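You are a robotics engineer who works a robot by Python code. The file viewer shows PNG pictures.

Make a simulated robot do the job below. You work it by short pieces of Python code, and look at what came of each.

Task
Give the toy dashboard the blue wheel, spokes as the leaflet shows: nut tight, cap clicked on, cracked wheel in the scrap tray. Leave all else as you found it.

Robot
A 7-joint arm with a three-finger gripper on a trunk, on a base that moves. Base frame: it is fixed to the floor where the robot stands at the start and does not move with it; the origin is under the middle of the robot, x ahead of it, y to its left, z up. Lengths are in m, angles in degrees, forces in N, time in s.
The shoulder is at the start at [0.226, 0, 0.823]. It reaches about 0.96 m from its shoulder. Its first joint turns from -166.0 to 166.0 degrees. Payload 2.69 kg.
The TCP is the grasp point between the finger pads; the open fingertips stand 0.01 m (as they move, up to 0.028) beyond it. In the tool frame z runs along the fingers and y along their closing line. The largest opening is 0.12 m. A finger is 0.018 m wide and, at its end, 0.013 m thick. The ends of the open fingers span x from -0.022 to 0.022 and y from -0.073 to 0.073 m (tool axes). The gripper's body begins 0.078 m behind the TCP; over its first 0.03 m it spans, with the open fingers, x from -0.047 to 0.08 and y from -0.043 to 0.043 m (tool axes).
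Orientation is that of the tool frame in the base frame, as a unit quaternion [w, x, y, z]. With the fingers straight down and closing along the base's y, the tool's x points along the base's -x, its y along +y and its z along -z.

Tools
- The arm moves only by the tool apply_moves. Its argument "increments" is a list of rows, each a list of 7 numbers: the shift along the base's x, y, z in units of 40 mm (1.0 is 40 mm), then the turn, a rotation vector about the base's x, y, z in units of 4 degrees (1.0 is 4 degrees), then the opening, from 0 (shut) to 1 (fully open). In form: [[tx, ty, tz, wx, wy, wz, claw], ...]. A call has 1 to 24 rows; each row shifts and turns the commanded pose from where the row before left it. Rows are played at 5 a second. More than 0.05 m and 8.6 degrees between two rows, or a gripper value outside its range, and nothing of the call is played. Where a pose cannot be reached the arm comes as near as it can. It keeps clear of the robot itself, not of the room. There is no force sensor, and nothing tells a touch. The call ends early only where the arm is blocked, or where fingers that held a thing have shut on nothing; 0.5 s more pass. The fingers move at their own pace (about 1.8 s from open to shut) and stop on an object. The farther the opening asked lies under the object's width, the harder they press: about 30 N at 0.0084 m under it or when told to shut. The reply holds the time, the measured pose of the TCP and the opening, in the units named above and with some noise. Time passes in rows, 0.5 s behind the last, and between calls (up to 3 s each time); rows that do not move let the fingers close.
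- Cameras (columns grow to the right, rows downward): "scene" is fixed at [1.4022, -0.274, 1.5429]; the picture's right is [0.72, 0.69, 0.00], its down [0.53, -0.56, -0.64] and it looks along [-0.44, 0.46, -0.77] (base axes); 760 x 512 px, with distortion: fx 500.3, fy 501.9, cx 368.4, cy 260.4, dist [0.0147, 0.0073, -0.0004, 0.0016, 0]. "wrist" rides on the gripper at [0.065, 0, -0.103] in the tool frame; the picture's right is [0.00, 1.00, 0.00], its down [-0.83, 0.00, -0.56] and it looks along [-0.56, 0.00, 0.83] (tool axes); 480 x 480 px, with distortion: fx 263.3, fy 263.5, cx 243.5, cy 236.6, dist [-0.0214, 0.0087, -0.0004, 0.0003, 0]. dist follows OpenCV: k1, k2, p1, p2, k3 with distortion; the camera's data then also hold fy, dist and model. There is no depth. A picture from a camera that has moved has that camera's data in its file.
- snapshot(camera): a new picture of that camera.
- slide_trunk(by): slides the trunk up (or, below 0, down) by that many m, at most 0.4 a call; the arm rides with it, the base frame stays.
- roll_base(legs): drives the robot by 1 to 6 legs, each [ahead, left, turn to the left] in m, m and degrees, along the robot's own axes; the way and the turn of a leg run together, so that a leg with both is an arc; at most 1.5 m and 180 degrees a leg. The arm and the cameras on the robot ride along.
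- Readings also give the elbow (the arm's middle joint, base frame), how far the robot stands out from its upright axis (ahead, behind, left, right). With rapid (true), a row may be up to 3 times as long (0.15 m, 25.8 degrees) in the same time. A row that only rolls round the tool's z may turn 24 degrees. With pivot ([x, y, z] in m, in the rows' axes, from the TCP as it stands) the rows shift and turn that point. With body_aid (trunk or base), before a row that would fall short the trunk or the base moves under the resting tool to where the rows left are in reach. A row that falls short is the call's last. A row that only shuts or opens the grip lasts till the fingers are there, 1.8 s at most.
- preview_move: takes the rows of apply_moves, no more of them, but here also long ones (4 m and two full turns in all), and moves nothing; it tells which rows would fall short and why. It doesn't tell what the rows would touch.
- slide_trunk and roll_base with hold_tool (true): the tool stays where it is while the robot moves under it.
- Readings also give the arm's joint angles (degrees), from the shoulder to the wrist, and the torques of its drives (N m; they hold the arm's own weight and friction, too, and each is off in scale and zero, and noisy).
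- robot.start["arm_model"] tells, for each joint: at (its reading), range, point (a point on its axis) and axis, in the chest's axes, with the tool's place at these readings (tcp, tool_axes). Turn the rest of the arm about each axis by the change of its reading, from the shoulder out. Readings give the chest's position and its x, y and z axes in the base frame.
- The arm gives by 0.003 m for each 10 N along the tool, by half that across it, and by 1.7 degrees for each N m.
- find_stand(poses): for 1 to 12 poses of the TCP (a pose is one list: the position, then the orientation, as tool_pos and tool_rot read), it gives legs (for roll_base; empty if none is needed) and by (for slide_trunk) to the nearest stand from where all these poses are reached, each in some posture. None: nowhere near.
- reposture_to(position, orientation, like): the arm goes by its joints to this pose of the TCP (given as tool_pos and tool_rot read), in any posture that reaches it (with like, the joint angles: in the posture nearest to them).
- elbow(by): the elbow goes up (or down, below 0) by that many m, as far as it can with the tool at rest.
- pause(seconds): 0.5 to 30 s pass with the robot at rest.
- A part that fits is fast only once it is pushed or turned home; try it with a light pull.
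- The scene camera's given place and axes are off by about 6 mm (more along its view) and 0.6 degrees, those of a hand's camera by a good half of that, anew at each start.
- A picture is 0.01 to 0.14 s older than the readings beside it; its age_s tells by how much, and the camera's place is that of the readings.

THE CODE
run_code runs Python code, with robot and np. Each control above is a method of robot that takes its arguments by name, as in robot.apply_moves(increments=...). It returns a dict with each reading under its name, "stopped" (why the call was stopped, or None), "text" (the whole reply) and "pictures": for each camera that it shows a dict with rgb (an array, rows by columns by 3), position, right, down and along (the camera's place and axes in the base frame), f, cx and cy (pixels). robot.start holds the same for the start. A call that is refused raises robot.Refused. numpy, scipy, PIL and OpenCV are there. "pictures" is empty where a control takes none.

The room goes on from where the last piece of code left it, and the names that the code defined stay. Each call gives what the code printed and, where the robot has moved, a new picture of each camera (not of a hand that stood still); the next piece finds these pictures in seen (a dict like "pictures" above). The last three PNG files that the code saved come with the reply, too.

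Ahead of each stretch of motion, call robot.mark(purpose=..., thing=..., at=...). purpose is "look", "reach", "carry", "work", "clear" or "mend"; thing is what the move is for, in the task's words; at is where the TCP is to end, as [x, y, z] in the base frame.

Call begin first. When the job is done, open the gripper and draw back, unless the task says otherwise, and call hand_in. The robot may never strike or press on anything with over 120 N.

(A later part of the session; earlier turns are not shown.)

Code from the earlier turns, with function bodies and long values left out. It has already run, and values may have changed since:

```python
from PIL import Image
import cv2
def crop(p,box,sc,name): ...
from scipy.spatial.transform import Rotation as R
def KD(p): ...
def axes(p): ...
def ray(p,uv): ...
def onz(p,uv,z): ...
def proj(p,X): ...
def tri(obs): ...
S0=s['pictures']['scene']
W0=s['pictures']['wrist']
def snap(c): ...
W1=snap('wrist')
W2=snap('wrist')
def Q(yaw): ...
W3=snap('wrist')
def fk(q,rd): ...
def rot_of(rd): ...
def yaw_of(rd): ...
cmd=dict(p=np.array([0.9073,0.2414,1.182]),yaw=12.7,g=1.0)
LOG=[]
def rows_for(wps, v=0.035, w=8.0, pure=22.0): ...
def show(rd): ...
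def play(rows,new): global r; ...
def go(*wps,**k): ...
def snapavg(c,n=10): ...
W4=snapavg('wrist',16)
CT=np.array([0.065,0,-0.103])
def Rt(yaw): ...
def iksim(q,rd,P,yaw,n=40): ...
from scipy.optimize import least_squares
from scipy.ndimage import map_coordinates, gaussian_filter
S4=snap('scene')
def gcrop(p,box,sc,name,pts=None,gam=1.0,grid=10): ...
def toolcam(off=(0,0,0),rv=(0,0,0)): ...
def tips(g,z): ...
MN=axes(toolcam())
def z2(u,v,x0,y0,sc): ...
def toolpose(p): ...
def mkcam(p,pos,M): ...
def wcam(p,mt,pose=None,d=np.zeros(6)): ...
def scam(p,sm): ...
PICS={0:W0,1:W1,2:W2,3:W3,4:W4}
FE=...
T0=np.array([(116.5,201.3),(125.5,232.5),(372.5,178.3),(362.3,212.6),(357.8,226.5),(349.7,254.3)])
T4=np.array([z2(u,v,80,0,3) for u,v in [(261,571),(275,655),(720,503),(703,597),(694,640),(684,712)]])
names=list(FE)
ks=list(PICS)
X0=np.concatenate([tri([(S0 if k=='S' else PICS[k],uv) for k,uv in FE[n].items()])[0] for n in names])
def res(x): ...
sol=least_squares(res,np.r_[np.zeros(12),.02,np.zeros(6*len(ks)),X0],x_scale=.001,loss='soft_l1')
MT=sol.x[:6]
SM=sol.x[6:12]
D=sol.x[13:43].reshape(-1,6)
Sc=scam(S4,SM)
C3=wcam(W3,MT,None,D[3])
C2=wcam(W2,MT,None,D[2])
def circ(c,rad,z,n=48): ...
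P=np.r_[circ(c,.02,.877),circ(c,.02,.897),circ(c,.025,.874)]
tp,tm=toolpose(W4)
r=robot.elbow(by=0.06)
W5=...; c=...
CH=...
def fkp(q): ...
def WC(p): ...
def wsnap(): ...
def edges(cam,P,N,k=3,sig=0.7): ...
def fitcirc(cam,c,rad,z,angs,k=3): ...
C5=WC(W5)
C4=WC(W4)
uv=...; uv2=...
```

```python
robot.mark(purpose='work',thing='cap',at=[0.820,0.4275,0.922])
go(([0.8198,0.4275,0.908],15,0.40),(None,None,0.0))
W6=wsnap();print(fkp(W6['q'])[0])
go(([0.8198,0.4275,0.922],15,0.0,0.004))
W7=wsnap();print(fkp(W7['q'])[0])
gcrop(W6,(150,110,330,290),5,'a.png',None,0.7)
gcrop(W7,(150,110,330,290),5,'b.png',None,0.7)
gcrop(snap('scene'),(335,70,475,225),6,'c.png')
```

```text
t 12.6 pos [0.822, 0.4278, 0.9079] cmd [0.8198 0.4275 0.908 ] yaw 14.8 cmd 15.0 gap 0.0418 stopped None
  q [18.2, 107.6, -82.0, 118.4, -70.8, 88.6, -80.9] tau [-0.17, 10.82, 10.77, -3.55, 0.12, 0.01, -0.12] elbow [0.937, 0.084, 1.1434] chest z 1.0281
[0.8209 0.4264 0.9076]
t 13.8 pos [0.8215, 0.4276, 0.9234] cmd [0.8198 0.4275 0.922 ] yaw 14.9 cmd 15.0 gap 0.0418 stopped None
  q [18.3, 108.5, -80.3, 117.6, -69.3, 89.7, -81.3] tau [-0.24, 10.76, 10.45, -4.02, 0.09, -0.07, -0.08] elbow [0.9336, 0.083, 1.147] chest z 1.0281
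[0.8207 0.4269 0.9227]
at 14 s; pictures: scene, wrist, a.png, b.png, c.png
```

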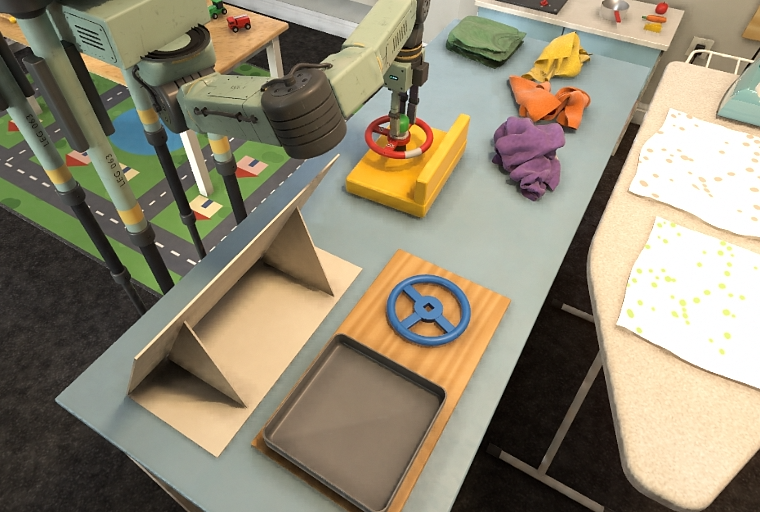

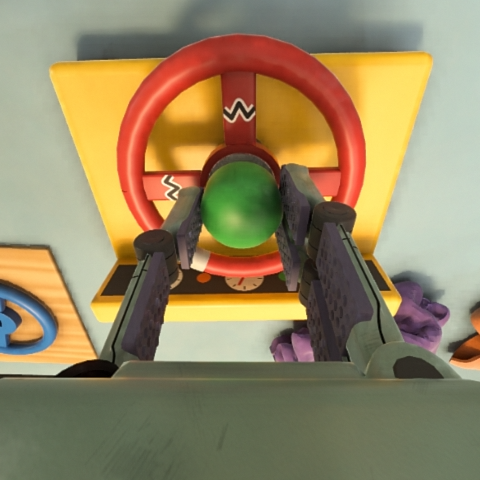

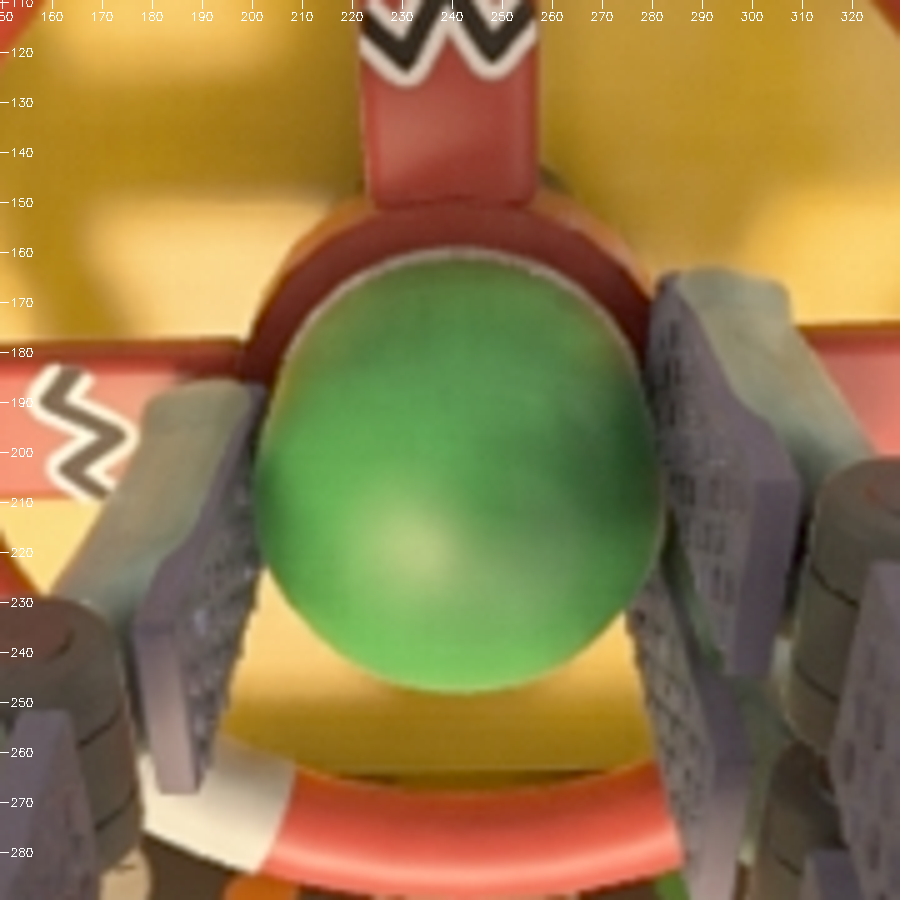

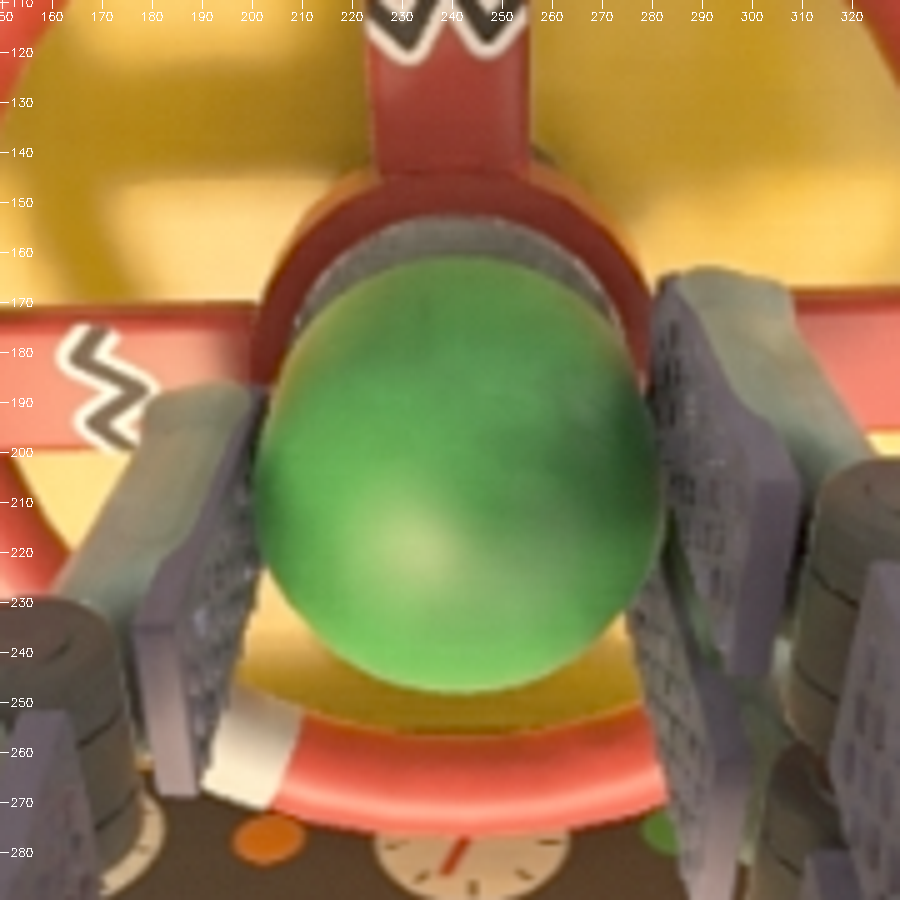

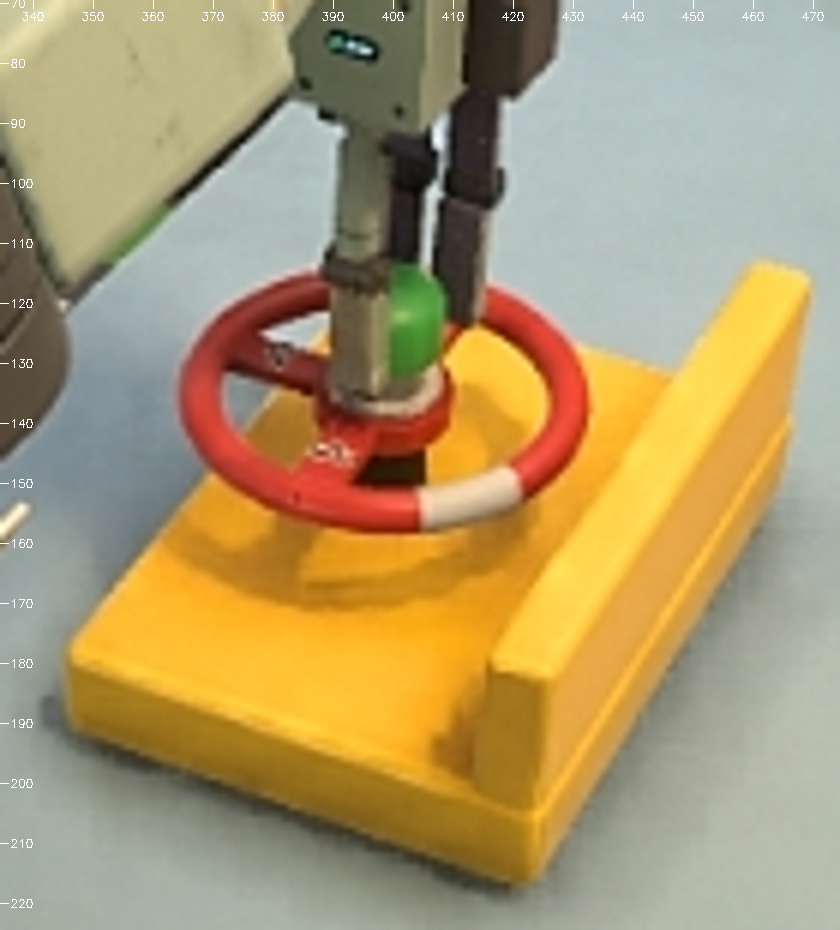

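```python
robot.mark(purpose='carry',thing='cap',at=[0.70,0.655,0.809])
go(([0.8198,0.4275,0.945],15,0.0),([0.75,0.56,0.935],-45,0.0),([0.71,0.635,0.895],-77,0.0),([0.70,0.655,0.845],-93,0.0))
W8=wsnap();print(fkp(W8['q'])[0])
def sweep(c1,c2,box,zs,step=0.002):
    xs,ys=np.meshgrid(np.arange(box[0],box[1],step),np.arange(box[2],box[3],step));out=[]
    for z in zs:
        P=np.c_[xs.ravel(),ys.ravel(),np.full(xs.size,z)];I=[]
        for c in(c1,c2):
            uv=proj(c,P);g=map_coordinates(c['rgb'].astype(float).mean(2),[uv[:,1],uv[:,0]],order=1).reshape(xs.shape)
            g=gaussian_filter(g,1)-gaussian_filter(g,5);I.append(g/np.linalg.norm(g))
        out.append(round(float((I[0]*I[1]).sum()),3))
    return list(zip(np.round(zs,3).tolist(),out))
print(sweep(C2,C4,(0.70,0.745,0.27,0.38),np.arange(.765,.792,.002)))
```

```text
t 17.2 pos [0.7012, 0.6533, 0.8452] cmd [0.7   0.655 0.845] yaw -92.8 cmd -93.0 gap 0.0418 stopped None
  q [-25.2, 104.4, -98.4, 83.3, -74.5, 83.5, 32.2] tau [0.04, 15.5, 11.56, -3.31, 0.03, -0.16, -0.04] elbow [0.8508, 0.3283, 1.1102] chest z 1.0266
[0.7007 0.6542 0.8459]
[(0.765, -0.235), (0.767, -0.27), (0.769, -0.291), (0.771, -0.325), (0.773, -0.361), (0.775, -0.379), (0.777, -0.406), (0.779, -0.425), (0.781, -0.443), (0.783, -0.456), (0.785, -0.46), (0.787, -0.467), (0.789, -0.465), (0.791, -0.453)]
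at 17 s; pictures: scene, wrist
```

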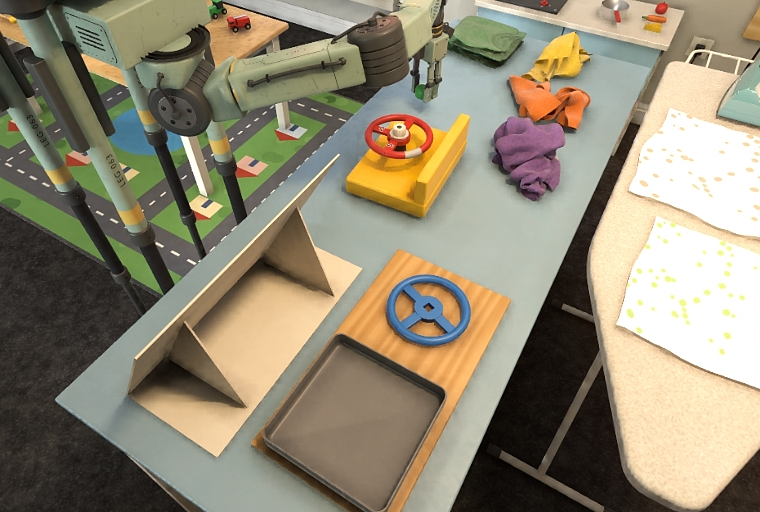

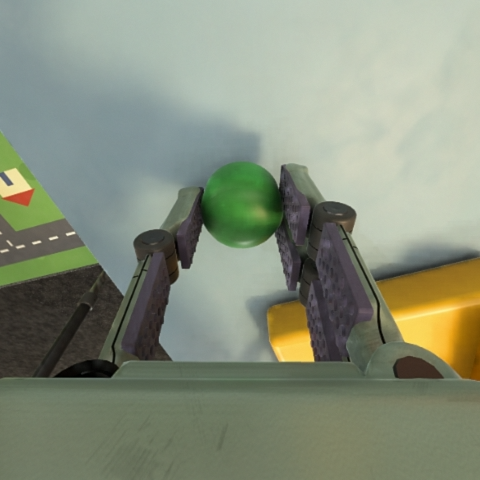

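```python
nv=np.array([np.cos(np.radians(12.6)),np.sin(np.radians(12.6)),0]);tv=np.array([-nv[1],nv[0],0])
def nt(P): P=np.array(P);return np.stack([P@nv,P@tv,P[...,2]],-1)
def lineedge(cam,a,b,z,k=4,n=15):
    A=onz(cam,a,z);B=onz(cam,b,z);P=A+np.linspace(0,1,n)[:,None]*(B-A);d=(B-A)/np.linalg.norm(B-A)
    return edges(cam,P,np.tile([-d[1],d[0],0],(n,1)),k)[0]
L=[(W8,lineedge(W8,(3,133),(115,288),.778)),(C2,lineedge(C2,(10,105),(370,5),.778)),(Sc,lineedge(scam(S0,SM),(365,108),(440,38),.778,3)),(Sc,lineedge(scam(S0,SM),(62,393),(150,308),.778,3))]
for z in (.77,.775,.78,.785):
    print(z)
    for c,uv in L:
        X=nt([onz(c,u,z) for u in uv]);f=np.polyfit(X[:,1],X[:,0],1);print('  ',f,'t range',X[[0,-1],1],'n@.45 %.4f'%np.polyval(f,.45),'sd %.4f'%np.std(np.polyval(f,X[:,1])-X[:,0]))
S8=scam(snap('scene'),SM);c=[0.8208,0.428]
gcrop(S8,(375,108,425,153),18,'a.png',proj(S8,np.r_[circ(c,.021,.877),circ(c,.015,.894)]))
```

```text
0.77
   [-0.0064  0.6837] t range [0.5523 0.406 ] n@.45 0.6808 sd 0.0003
   [-0.0105  0.6947] t range [-0.4928  0.1272] n@.45 0.6900 sd 0.0002
   [0.0332 0.6739] t range [0.4148 0.8579] n@.45 0.6888 sd 0.0052
   [-0.0093  0.691 ] t range [-0.5299 -0.3375] n@.45 0.6868 sd 0.0010
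0.775
   [-0.0064  0.6883] t range [0.5522 0.41  ] n@.45 0.6854 sd 0.0003
   [-0.0105  0.695 ] t range [-0.4887  0.1253] n@.45 0.6902 sd 0.0002
   [0.0332 0.6781] t range [0.4084 0.8486] n@.45 0.6931 sd 0.0052
   [-0.0093  0.695 ] t range [-0.5302 -0.3391] n@.45 0.6908 sd 0.0010
0.78
   [-0.0064  0.6929] t range [0.5521 0.414 ] n@.45 0.6900 sd 0.0003
   [-0.0105  0.6952] t range [-0.4847  0.1233] n@.45 0.6905 sd 0.0002
   [0.0332 0.6824] t range [0.402  0.8394] n@.45 0.6973 sd 0.0052
   [-0.0093  0.6989] t range [-0.5305 -0.3406] n@.45 0.6948 sd 0.0010
0.785
   [-0.0064  0.6975] t range [0.552 0.418] n@.45 0.6946 sd 0.0003
   [-0.0105  0.6955] t range [-0.4806  0.1214] n@.45 0.6907 sd 0.0002
   [0.0332 0.6866] t range [0.3956 0.8301] n@.45 0.7016 sd 0.0051
   [-0.0093  0.7029] t range [-0.5308 -0.3421] n@.45 0.6987 sd 0.0010
at 17 s; pictures: a.png
```

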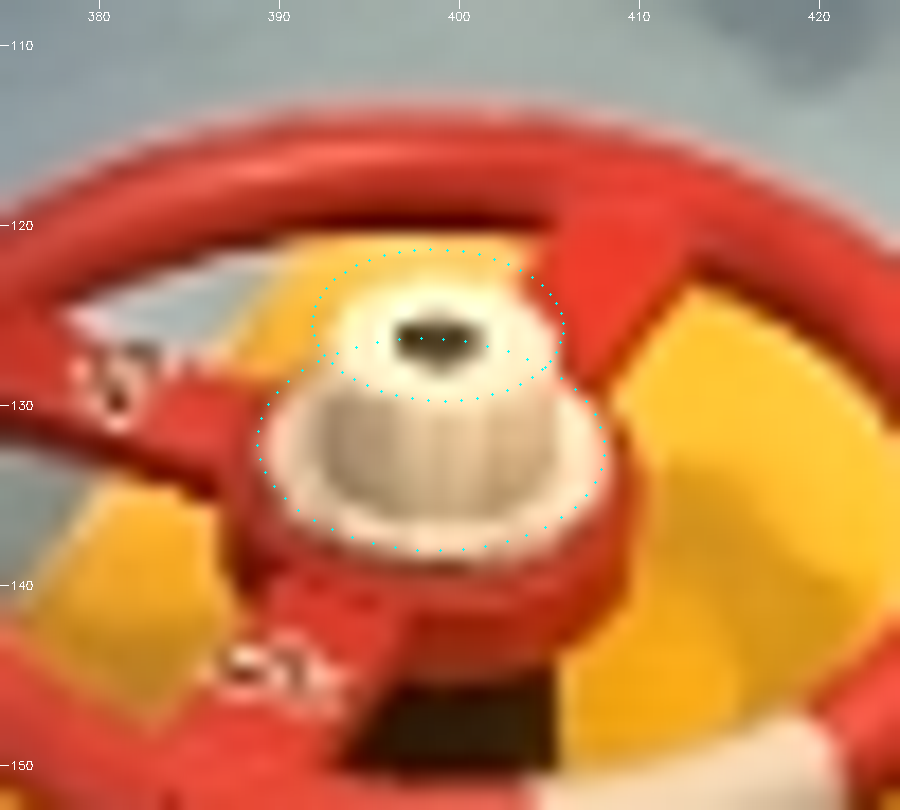

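```python
go(([0.70,0.655,0.817],-100,0.0),([0.70,0.655,0.8095],-100,0.0,0.004))
W9=wsnap();print(fkp(W9['q'])[0])
gcrop(W9,(150,110,330,290),5,'a.png',None,0.8)
gcrop(snap('scene'),(385,70,455,140),12,'b.png')
```

```text
t 18.2 pos [0.7005, 0.6539, 0.812] cmd [0.7    0.655  0.8095] yaw -99.8 cmd -100.0 gap 0.0418 stopped None
  q [-25.5, 102.3, -101.0, 84.1, -76.4, 80.4, 39.8] tau [0.35, 15.2, 10.65, -2.3, -0.01, -0.15, -0.07] elbow [0.8485, 0.329, 1.0965] chest z 1.0265
[0.6995 0.6541 0.8116]
at 18 s; pictures: scene, wrist, a.png, b.png
```

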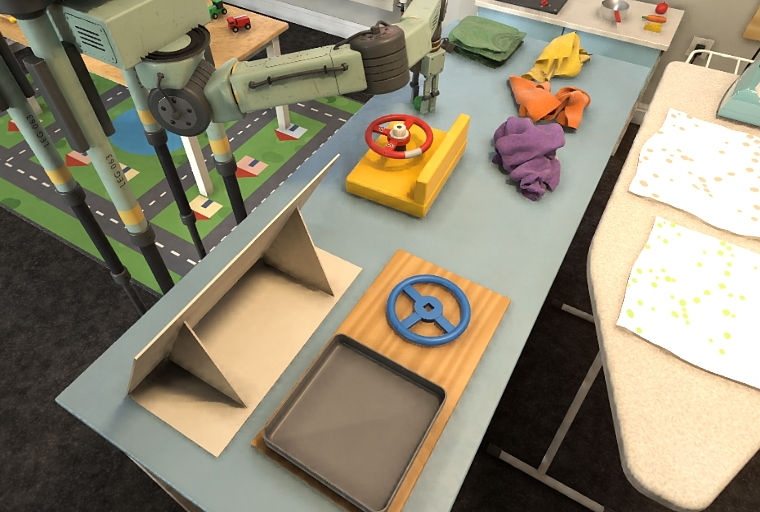

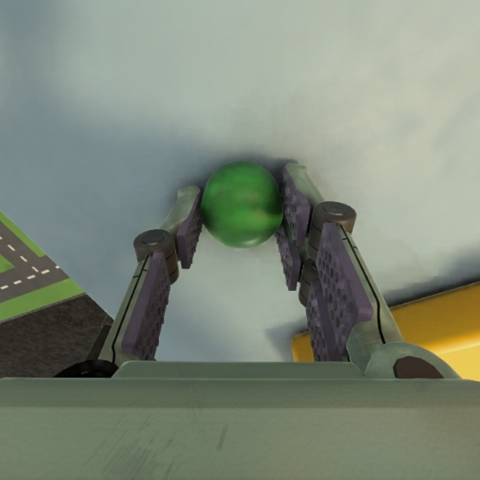

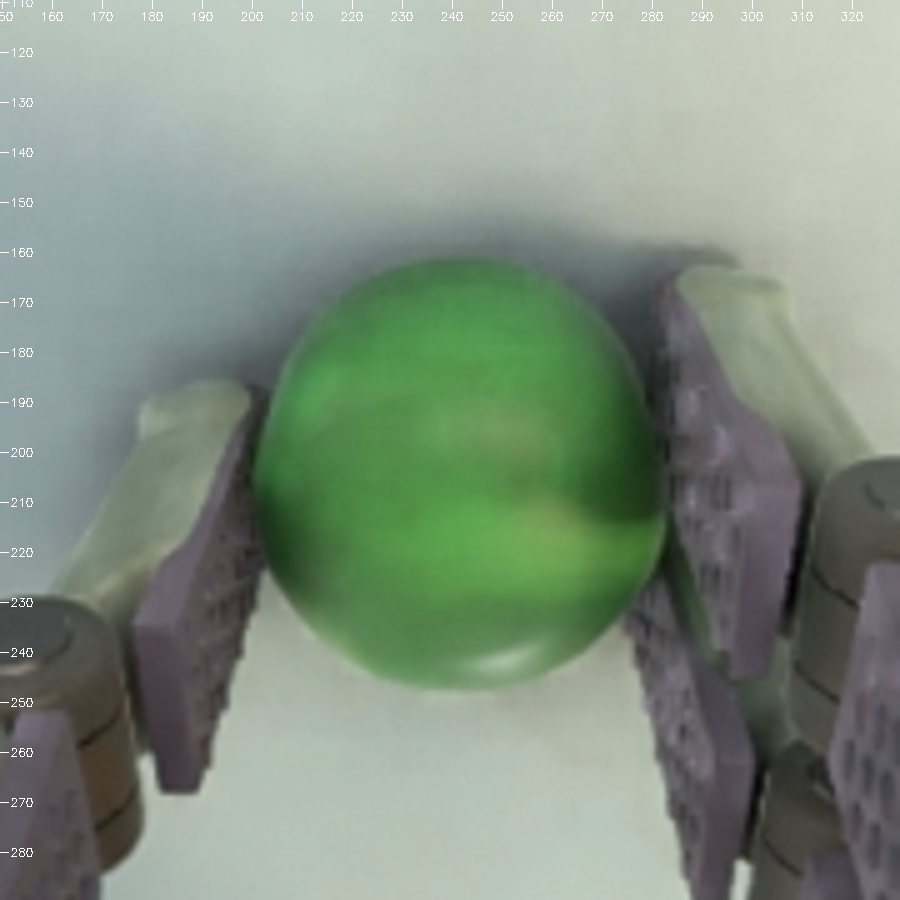

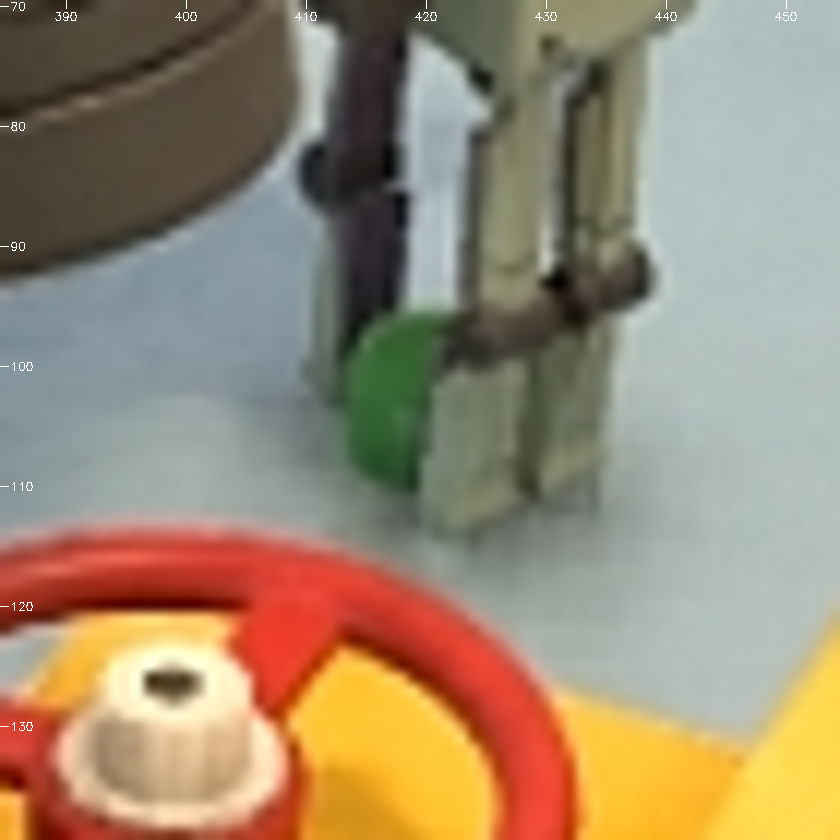

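```python
robot.mark(purpose='clear',thing='cap',at=[0.70,0.655,0.85])
go((None,None,0.5))
W10=wsnap();print(fkp(W10['q'])[0])
print('cap',fitcirc(W10,[0.6995,0.6543],0.020,0.80,np.arange(-190,-10,4),3)[:2])
robot.mark(purpose='reach',thing='nut',at=[0.8205,0.4275,0.908])
go(([0.70,0.655,0.85],-100,0.5),([0.73,0.60,0.93],-148,0.48),([0.82,0.4275,0.945],-220,0.45))
W11=wsnap();print(fkp(W11['q'])[0])
c=[0.8204,0.4272]
gcrop(W11,(180,110,300,230),8,'a.png',proj(W11,np.r_[circ(c,.021,.877),circ(c,.0145,.892)]),0.8)
```

```text
t 19.0 pos [0.7017, 0.6544, 0.8113] cmd [0.7    0.655  0.8095] yaw -99.8 cmd -100.0 gap 0.0604 stopped None
  q [-25.5, 102.2, -101.0, 83.9, -76.4, 80.4, 39.7] tau [-0.32, 16.03, 10.92, -2.7, 0.06, -0.06, -0.11] elbow [0.8485, 0.329, 1.0965] chest z 1.0265
[0.7003 0.6546 0.8112]
cap (array([0.7008, 0.6568, 0.0209]), np.float64(8.409289990693111e-05))
t 22.9 pos [0.8207, 0.4282, 0.9438] cmd [0.82   0.4275 0.945 ] yaw 140.1 cmd -220.0 gap 0.0542 stopped None
  q [18.5, 110.1, -78.0, 116.3, -67.0, 91.1, 152.8] tau [-0.24, 11.25, 10.0, -3.95, 0.18, 0.05, -0.11] elbow [0.9311, 0.0821, 1.1574] chest z 1.0286
[0.8203 0.4275 0.9449]
at 23 s; pictures: scene, wrist, a.png
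```

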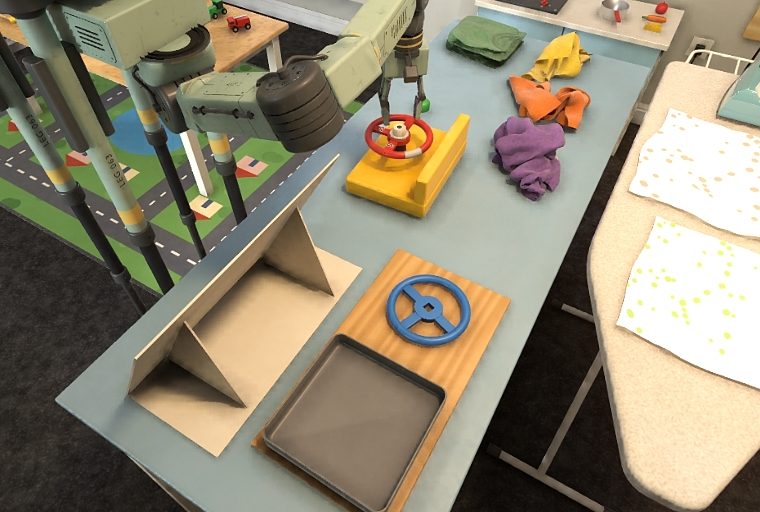

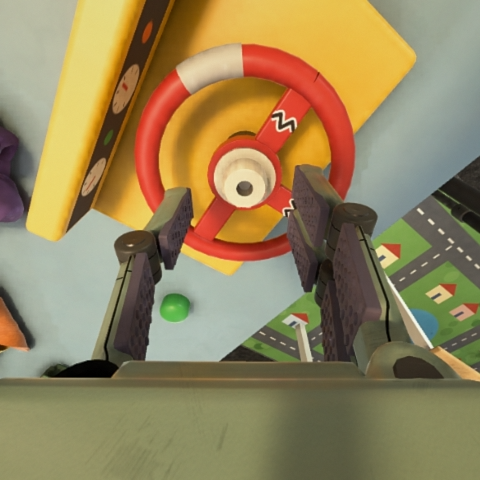

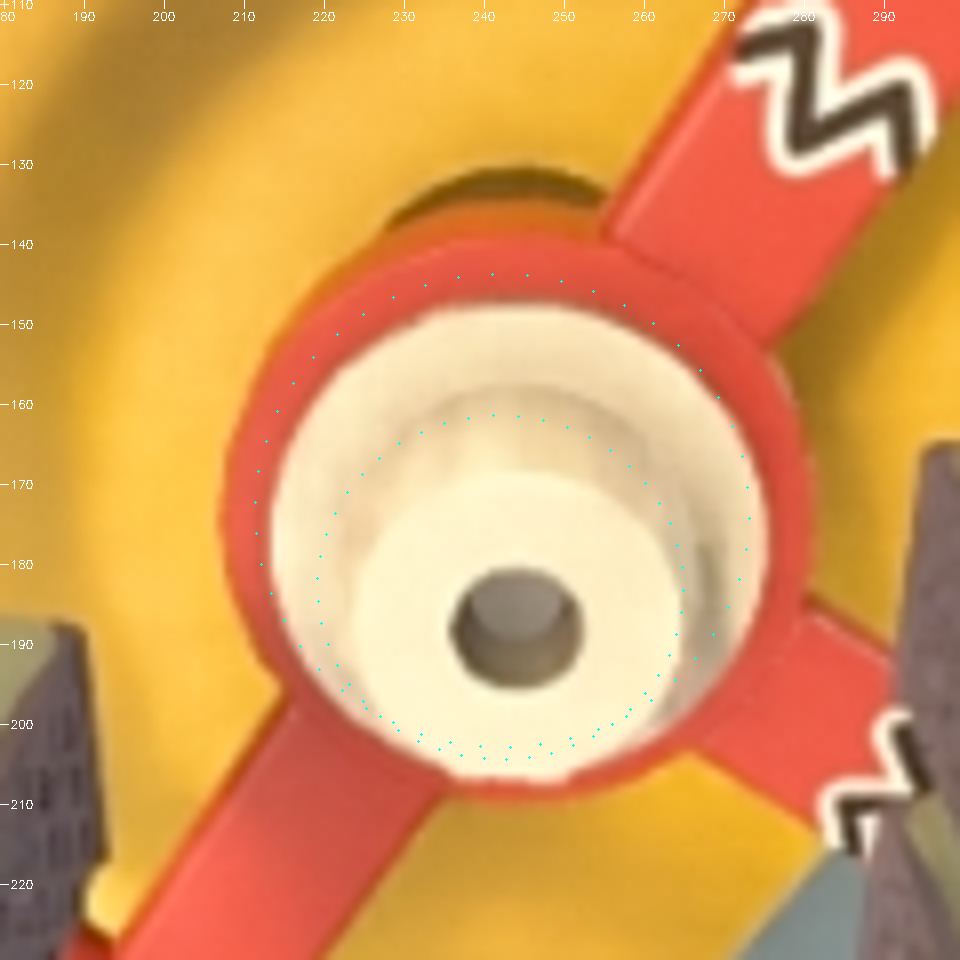

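```python
from scipy.optimize import minimize
PICS={2:W2,3:W3,4:W4,5:W5,7:W7,11:W11}
POSE={2:toolpose(W2),3:toolpose(W3)};POSE.update({k:fkp(PICS[k]['q']) for k in(4,5,7,11)})
CAM={2:C2,3:C3};CAM.update({k:WC(PICS[k]) for k in(4,5,7,11)})
def patch(c,X,e1,e2,h,n=31,blur=0):
    a=np.linspace(-h,h,n);A,B=np.meshgrid(a,a);uv=proj(c,X+A.reshape(-1,1)*e1+B.reshape(-1,1)*e2)
    g=np.stack([map_coordinates(c['rgb'][...,i].astype(float),[uv[:,1],uv[:,0]],order=1).reshape(n,n) for i in range(3)],-1)
    g=gaussian_filter(g,(1.2,1.2,0));g-=g.mean((0,1));return g/np.linalg.norm(g)
def match(cref,c,X,e1,e2,h):
    T=patch(cref,X,e1,e2,h);f=lambda d:-(T*patch(c,X+(d[0]*e1+d[1]*e2)*1e-3,e1,e2,h)).sum()
    g=min([(f((a,b)),a,b) for a in range(-4,5) for b in range(-4,5)])
    so=minimize(f,np.array(g[1:])+.01,method='Nelder-Mead',options=dict(xatol=.02,fatol=1e-5,initial_simplex=np.array(g[1:])+np.array([[0,0],[.5,0],[0,.5]])))
    return proj(c,X+(so.x[0]*e1+so.x[1]*e2)*1e-3)[0],-so.fun,so.x
dn=np.array([np.cos(np.radians(16.5)),np.sin(np.radians(16.5)),0]);dt=np.array([-dn[1],dn[0],0]);ez=np.array([0,0,1.])
Xo=np.array([0.9214,0.419,0.8528]);Xg=np.array([0.9007,0.4887,0.8524])
F2={}
for nm,X,e1,e2,h,ref,views in [('crk1',np.array([0.7802,0.415,0.873]),dn,dt,.007,7,(2,3,4,5)),('crk2',np.array([0.8338,0.3853,0.873]),dn,dt,.007,4,(2,3,11,7)),
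   ('or',Xo,dt,ez,.009,7,(2,3,4,5,11)),('gr',Xg,dt,ez,.009,5,(2,3,4,11)),('dial',(Xo+Xg)/2,dt,ez,.009,4,(3,11))]:
    F2[nm]={ref:proj(CAM[ref],X)[0]}
    for k in views:
        uv,sc,d=match(CAM[ref],CAM[k],X,e1,e2,h);print(nm,k,uv,round(sc,3),d)
        if sc>0.8:F2[nm][k]=uv
gcrop(W11,(70,10,170,210),5,'a.png',[F2[n][11] for n in F2 if 11 in F2[n]])
```

```text
crk1 2 [468.6609 114.61  ] 0.879 [1.4491 0.3115]
crk1 3 [397.6162  44.3168] 0.905 [1.9923 0.838 ]
crk1 4 [241.9579  91.9761] 0.938 [0.5003 0.2253]
crk1 5 [239.078  115.1049] 0.972 [-0.5278  0.4529]
crk2 2 [433.484  151.2326] 0.852 [1.1715 0.4853]
crk2 3 [357.1886  84.4921] 0.933 [1.71   1.0321]
crk2 11 [282.7609 120.8237] 0.956 [-2.8341  1.6811]
crk2 7 [170.9308 188.4842] 0.797 [-0.2726 -0.5807]
or 2 [426.6761 197.785 ] 0.488 [-0.23    5.8049]
or 3 [346.5952 149.9814] 0.608 [-3.1393 10.9218]
or 4 [207.9552 236.0429] 0.61 [-3.1811  8.2003]
or 5 [200.079  290.0929] 0.927 [-0.2208  1.2915]
or 11 [144.529   23.3401] 0.628 [-0.6348 -0.5403]
gr 2 [466.8735 185.4938] 0.923 [-0.0989 -2.644 ]
gr 3 [385.9222 143.948 ] 0.813 [ -3.8892 -10.737 ]
gr 4 [282.6478 234.8542] 0.373 [3.6298 8.6452]
gr 11 [101.6226 144.166 ] 0.377 [11.0193 -2.1726]
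dial 3 [369.3879 147.4862] 0.694 [-0.6534  4.0025]
dial 11 [125.7233  89.1014] 0.766 [  4.9447 -10.3078]
at 23 s; pictures: a.png
```

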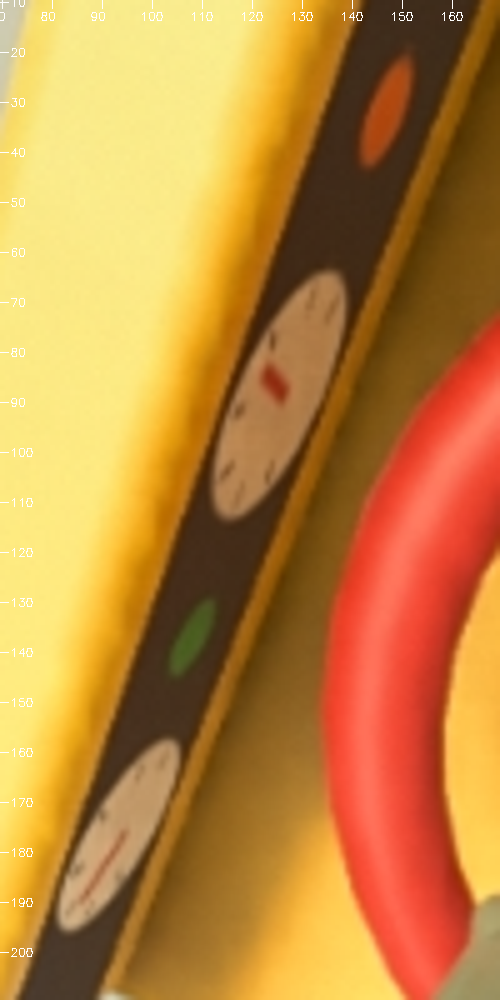

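```python
F2['or']={2:FE['or'][2],3:FE['or'][3],4:FE['or'][4],5:z2(284,798,130,90,4),7:z2(269,839,150,110,5),11:z2(386,111,70,10,5)}
F2['gr']={2:FE['gr'][2],3:FE['gr'][3],4:FE['gr'][4],5:z2(632,791,130,90,4),11:z2(192,637,70,10,5)}
F2['crk2'][7]=np.array([170.93,188.48])
CE={}
x,e,CE['hub',11]=fitcirc(CAM[11],[0.8177,0.4278],0.0255,0.874,np.r_[np.arange(-20,90,8),np.arange(130,170,8),np.arange(220,260,8)],2);print(x,e)
x,e,CE['fl',11]=fitcirc(CAM[11],[0.8177,0.4278],0.021,0.877,np.arange(-170,90,10),2);print(x,e)
x,e,CE['hub',5]=fitcirc(CAM[5],[0.8196,0.4275],0.0256,0.874,np.r_[np.arange(90,165,8),np.arange(245,300,8)],1.5);print(x,e)
x,e,CE['hub',4]=fitcirc(CAM[4],[0.8207,0.4272],0.0258,0.874,np.r_[np.arange(90,135,8),np.arange(255,300,8)],1.5);print(x,e)
x,e,CE['fl',7]=fitcirc(CAM[7],[0.8196,0.4275],0.021,0.877,np.arange(135,255,10),2.5);print(x,e)
names=list(F2);ks=list(PICS)
X0=np.concatenate([tri([(CAM[k],uv) for k,uv in F2[n].items()])[0] for n in names])
def res(x):
    mt=x[:6];zt=x[6];cx,cy,rh,zh,rf,zf=x[7:13];d=x[13:13+6*len(ks)].reshape(-1,6);X=x[13+6*len(ks):].reshape(-1,3)
    cams={k:wcam(PICS[k],mt,POSE[k],d[i]) for i,k in enumerate(ks)}
    sp=np.array([.001,.001,.0005,.0005,.0005,.0005])[:,None]
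    o=[mt[:3]/.002,mt[3:]/.005,(d[:,:3]/sp).ravel(),(d[:,3:]/(2*sp)).ravel(),[(zf-zh-.002)/.001]]
    tc=toolcam(mt[:3],mt[3:])
    o+=[(proj(tc,tips(.12,.01))-T0).ravel()/.7,(proj(tc,tips(.0775,zt))-T4).ravel()/.8]
    for i,n in enumerate(names):
        for k,uv in F2[n].items(): o.append((proj(cams[k],X[i])[0]-uv)/.35)
    for (n,k),uv in CE.items():
        rr_,zz=(rh,zh) if n=='hub' else (rf,zf);P=np.array([onz(cams[k],u,zz) for u in uv]);o.append((np.hypot(P[:,0]-cx,P[:,1]-cy)-rr_)/.0005)
    return np.concatenate(o)
sol=least_squares(res,np.r_[MT,.024,.82,.4275,.0255,.874,.021,.877,np.zeros(6*len(ks)),X0],x_scale=.001,loss='soft_l1')
print(sol.x[:6],sol.x[6:13],np.sqrt(np.mean(sol.fun**2)));D=sol.x[13:49].reshape(-1,6);print(D)
for n,X in zip(names,sol.x[49:].reshape(-1,3)):print(n,X)
for W in (W6,W7,W8,W9,W10,W11): print(W['raw'][0]-fkp(W['q'])[0],np.degrees(R.from_matrix(W['raw'][1]@fkp(W['q'])[1].T).as_rotvec()))
```

```text
[0.8179 0.4276 0.0258] 0.0001199280260590057
[0.8175 0.4279 0.0213] 7.201997850494156e-05
[0.8194 0.4273 0.0255] 5.002393063055152e-05
[0.8185 0.4267 0.0252] 0.00017789425705344933
[0.8199 0.4266 0.0215] 4.5293784823156186e-05
[ 0.001   0.0002 -0.0013 -0.0032 -0.0019 -0.0106] [0.0242 0.8189 0.427  0.0256 0.873  0.0211 0.8782] 0.7518200328539579
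[[ 0.0008  0.0004  0.0003  0.001  -0.0009 -0.0011]
 [-0.0009 -0.0001 -0.0004 -0.0005  0.0011 -0.0001]
 [-0.0004 -0.0001  0.     -0.      0.0001  0.0001]
 [ 0.0001 -0.      0.0003  0.     -0.0001  0.0002]
 [-0.0002  0.0004 -0.      0.      0.0001  0.    ]
 [ 0.0006 -0.0003 -0.0002 -0.0001  0.0001 -0.0002]]
crk1 [0.7794 0.4151 0.8752]
crk2 [0.8322 0.3855 0.8754]
or [0.9183 0.4193 0.8557]
gr [0.8976 0.4877 0.8555]
dial [0.2923 0.2769 1.8492]
[0.0006 0.0018 0.0012] [0.0366 0.0137 0.3501]
[ 0.0007  0.001  -0.0006] [-0.1211  0.1159  0.3484]
[ 0.0008  0.0013 -0.0016] [ 0.0512 -0.063   0.3027]
[ 0.0008  0.0013 -0.0003] [-0.031   0.0476  0.2321]
[-0.001   0.0003 -0.0005] [-0.0119 -0.0583  0.3132]
[-0.0002  0.0006  0.0009] [-0.0532 -0.0512  0.2072]
at 23 s; pictures: none, as the robot has not moved
```

```python
MT0=MT.copy();MT=sol.x[:6].copy();F2.pop('dial')
robot.mark(purpose='reach',thing='nut',at=[0.819,0.427,0.909])
go(([0.8188,0.427,0.9093],-220,0.36,0.012))
W12=wsnap();print(fkp(W12['q'])[0])
x,e,uv=fitcirc(W12,[0.8185,0.4272],0.0211,0.878,np.r_[np.arange(-100,10,5)],3);print(x,e)
x,e,uv2=fitcirc(W12,[0.8185,0.4272],0.005,0.893,np.arange(0,360,10),3);print(x,e)
gcrop(W12,(180,135,300,255),8,'a.png',np.r_[uv,uv2],1.0)
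gcrop(snap('scene'),(375,100,425,153),16,'b.png')
```

```text
t 23.8 pos [0.8213, 0.4257, 0.9085] cmd [0.8188 0.427  0.9093] yaw 140.0 cmd -220.0 gap 0.0438 stopped None
  q [18.4, 108.2, -82.1, 118.7, -70.3, 88.0, 153.9] tau [-0.5, 10.76, 10.5, -3.32, 0.07, -0.1, -0.11] elbow [0.9364, 0.0832, 1.1445] chest z 1.0286
[0.8191 0.4256 0.9084]
[0.819  0.4266 0.0211] 4.5054433774113084e-05
[0.8188 0.4266 0.0052] 2.632547059463813e-05
at 24 s; pictures: scene, wrist, a.png, b.png
```

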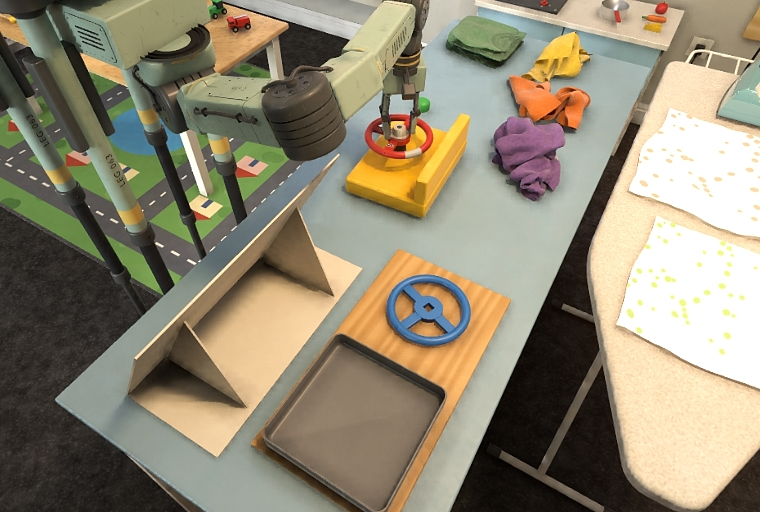

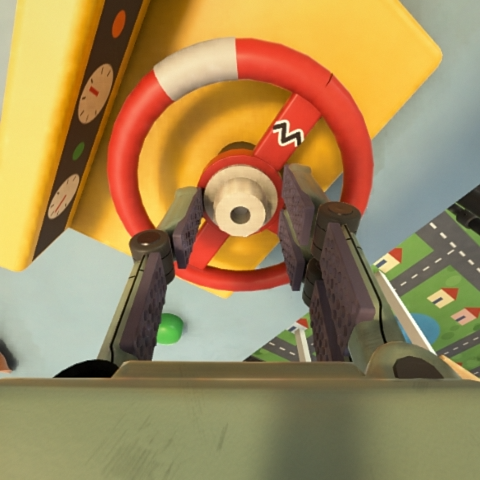

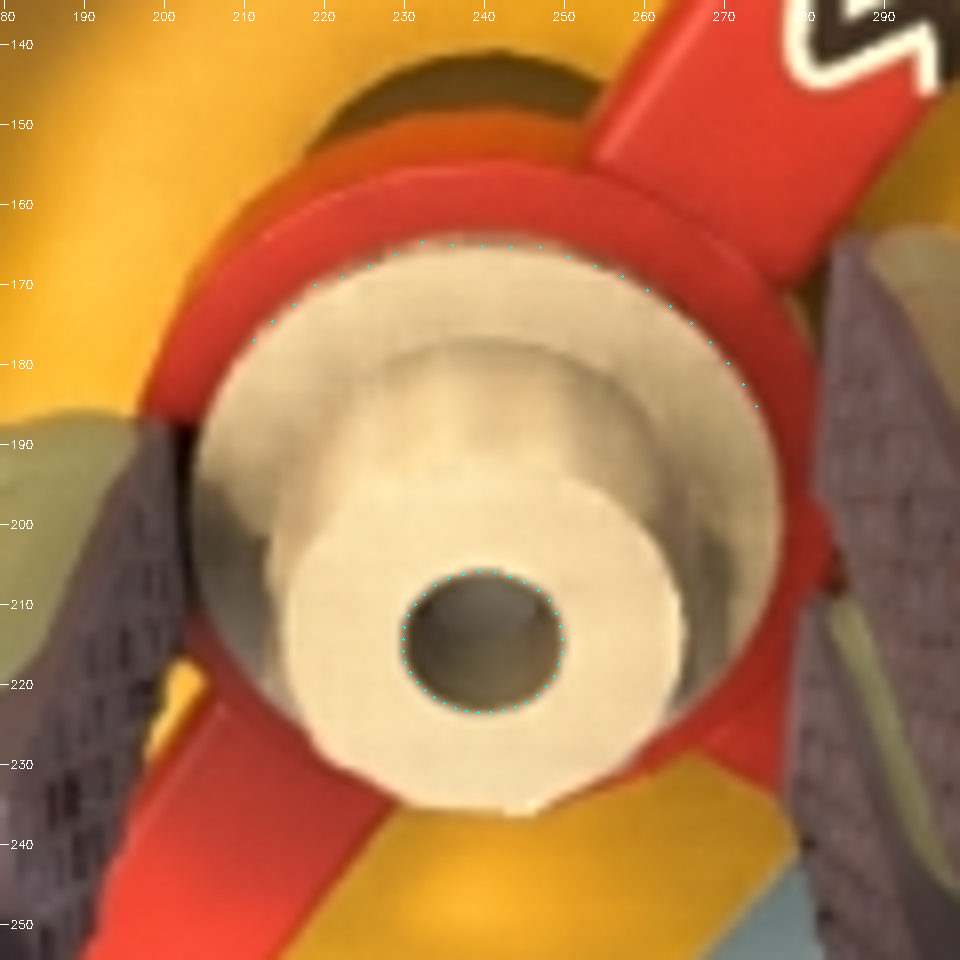

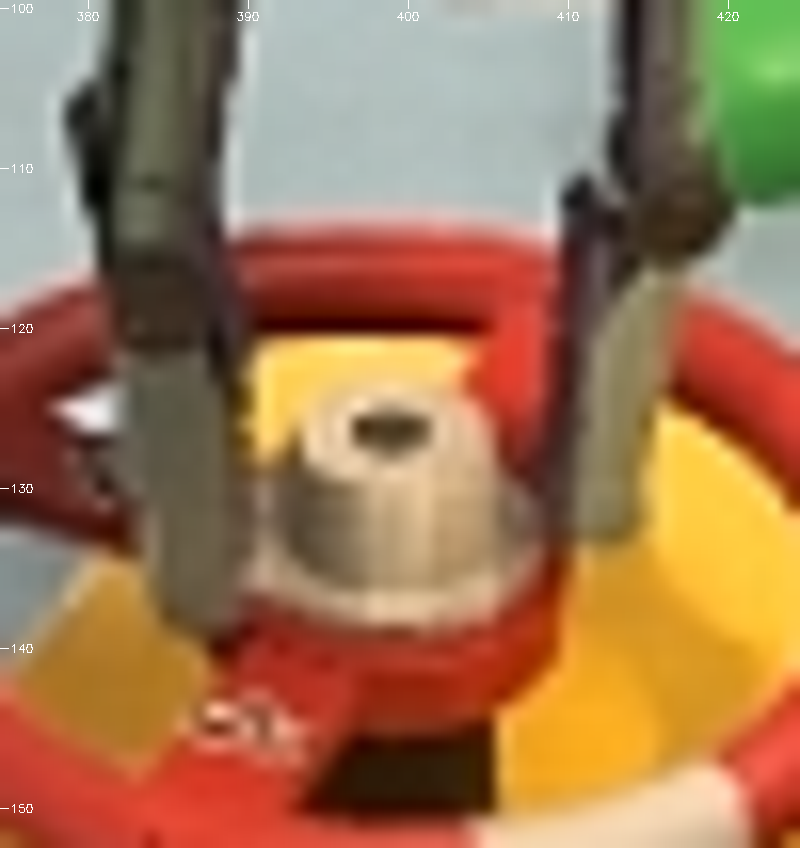

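```python
robot.mark(purpose='work',thing='nut',at=[0.8186,0.4275,0.910])
go(([0.8186,0.4275,0.910],-220,0.30),(None,None,0.0))
W13=wsnap();print(fkp(W13['q'])[0])
go((None,-132,0.0))
W14=wsnap();print(fkp(W14['q'])[0])
def pair(ws,box,sc,name,gam=1.0):
    ims=[]
    for w in ws: gcrop(w,box,sc,'/tmp/t.bmp',None,gam);ims.append(np.array(Image.open('/tmp/t.bmp')))
    Image.fromarray(np.hstack(ims)).save(name)
pair([W13,W14],(195,145,290,245),7,'a.png')
```

```text
t 25.0 pos [0.82, 0.4267, 0.911] cmd [0.8186 0.4275 0.91  ] yaw 140.1 cmd -220.0 gap 0.0283 stopped None
  q [18.4, 108.3, -81.8, 118.5, -70.1, 88.2, 153.8] tau [0.03, 10.34, 9.86, -3.07, 0.23, 0.08, -0.1] elbow [0.9355, 0.0846, 1.1444] chest z 1.0286
[0.8194 0.4261 0.9109]
t 26.2 pos [0.821, 0.4278, 0.9114] cmd [0.8186 0.4275 0.91  ] yaw -132.4 cmd -132.0 gap 0.0278 stopped None
  q [16.5, 98.8, -76.6, 118.5, -76.0, 97.2, 68.9] tau [-2.34, 3.06, 10.41, -1.47, 0.85, 1.21, -0.12] elbow [0.947, 0.0942, 1.0909] chest z 1.0284
[0.8199 0.4273 0.9101]
at 26 s; pictures: scene, wrist, a.png
```

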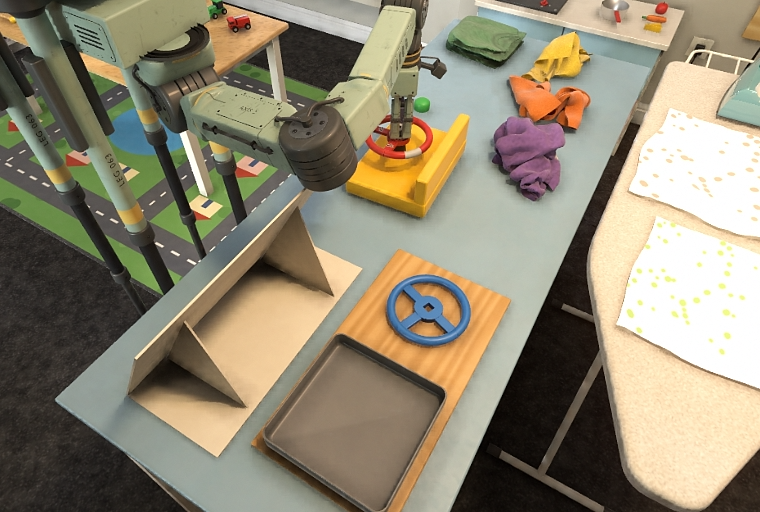

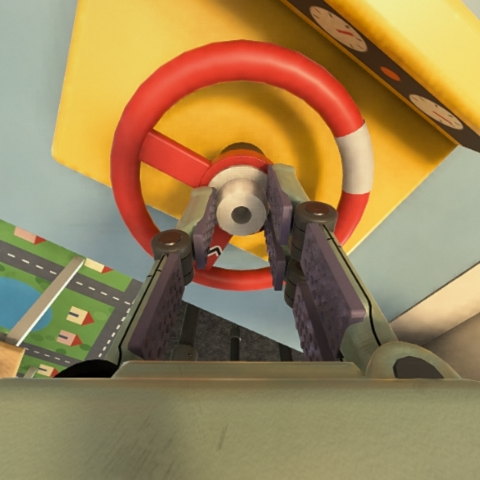

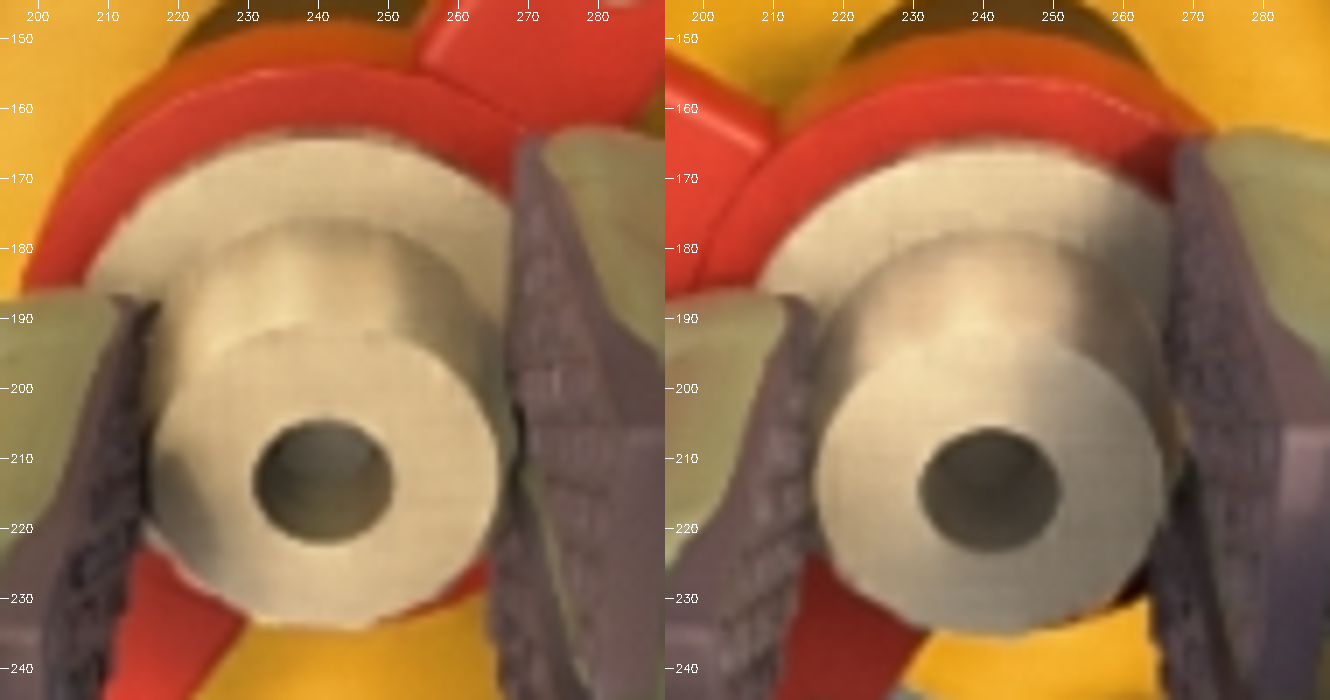

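```python
S14=snap('scene')
robot.mark(purpose='mend',thing='leaflet',at=[0.8186,0.4275,0.910])
r=robot.elbow(by=0.08);show(r);LOG.append(r)
S15=snap('scene');W15=wsnap()
pair([S0,S15],(110,140,380,470),2,'a.png')
def shift(a,b,box):
    f=lambda p:np.float32(p['rgb'][box[1]:box[3],box[0]:box[2]].mean(2))
    M=np.eye(2,3,dtype=np.float32);cc,M=cv2.findTransformECC(f(a),f(b),M,cv2.MOTION_TRANSLATION);return M[:,2].round(2),round(cc,3)
def standcheck(S):
    for n,b in dict(topR=(122,345,150,375),baseR=(200,440,235,468),baseL=(348,255,372,282),topL=(325,148,343,172),dash=(405,195,435,225),panel=(450,108,478,130)).items(): print(n,shift(S0,S,b),end='; ')
    print()
standcheck(S15)
print(shift(S0,S14,(122,345,150,375)))
```

```text
t 27.1 pos [0.8211, 0.4279, 0.9114] cmd [0.8186 0.4275 0.91  ] yaw -132.1 cmd -132.0 gap 0.0278 stopped None
  q [18.6, 110.7, -83.1, 118.4, -68.6, 86.0, 65.1] tau [-0.31, 10.22, 8.87, -2.79, 0.83, 0.25, -0.11] elbow [0.9292, 0.081, 1.1594] chest z 1.0271
topR (array([-0.05,  0.35], dtype=float32), 0.972); baseR (array([-0.08,  0.14], dtype=float32), 0.978); baseL (array([-0.19,  0.26], dtype=float32), 0.952); topL (array([-1.78,  1.48], dtype=float32), 0.586); dash (array([-0.35,  0.13], dtype=float32), 0.941); Traceback (most recent call last):
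  File "code27", line 13, in <module>
    standcheck(S15)
    ~~~~~~~~~~^^^^^
  File "code27", line 11, in standcheck
    for n,b in dict(topR=(122,345,150,375),baseR=(200,440,235,468),baseL=(348,255,372,282),topL=(325,148,343,172),dash=(405,195,435,225),panel=(450,108,478,130)).items(): print(n,shift(S0,S,b),end='; ')
                                                                                                                                                                                   ~~~~~^^^^^^^^
  File "code27", line 9, in shift
    M=np.eye(2,3,dtype=np.float32);cc,M=cv2.findTransformECC(f(a),f(b),M,cv2.MOTION_TRANSLATION);return M[:,2].round(2),round(cc,3)
                                        ~~~~~~~~~~~~~~~~~~~~^^^^^^^^^^^^^^^^^^^^^^^^^^^^^^^^^^^^
cv2.error: OpenCV(4.12.0) /io/opencv/modules/video/src/ecc.cpp:574: error: (-7:Iterations do not converge) NaN encountered. in function 'findTransformECC'
at 27 s; pictures: scene, wrist, a.png
```

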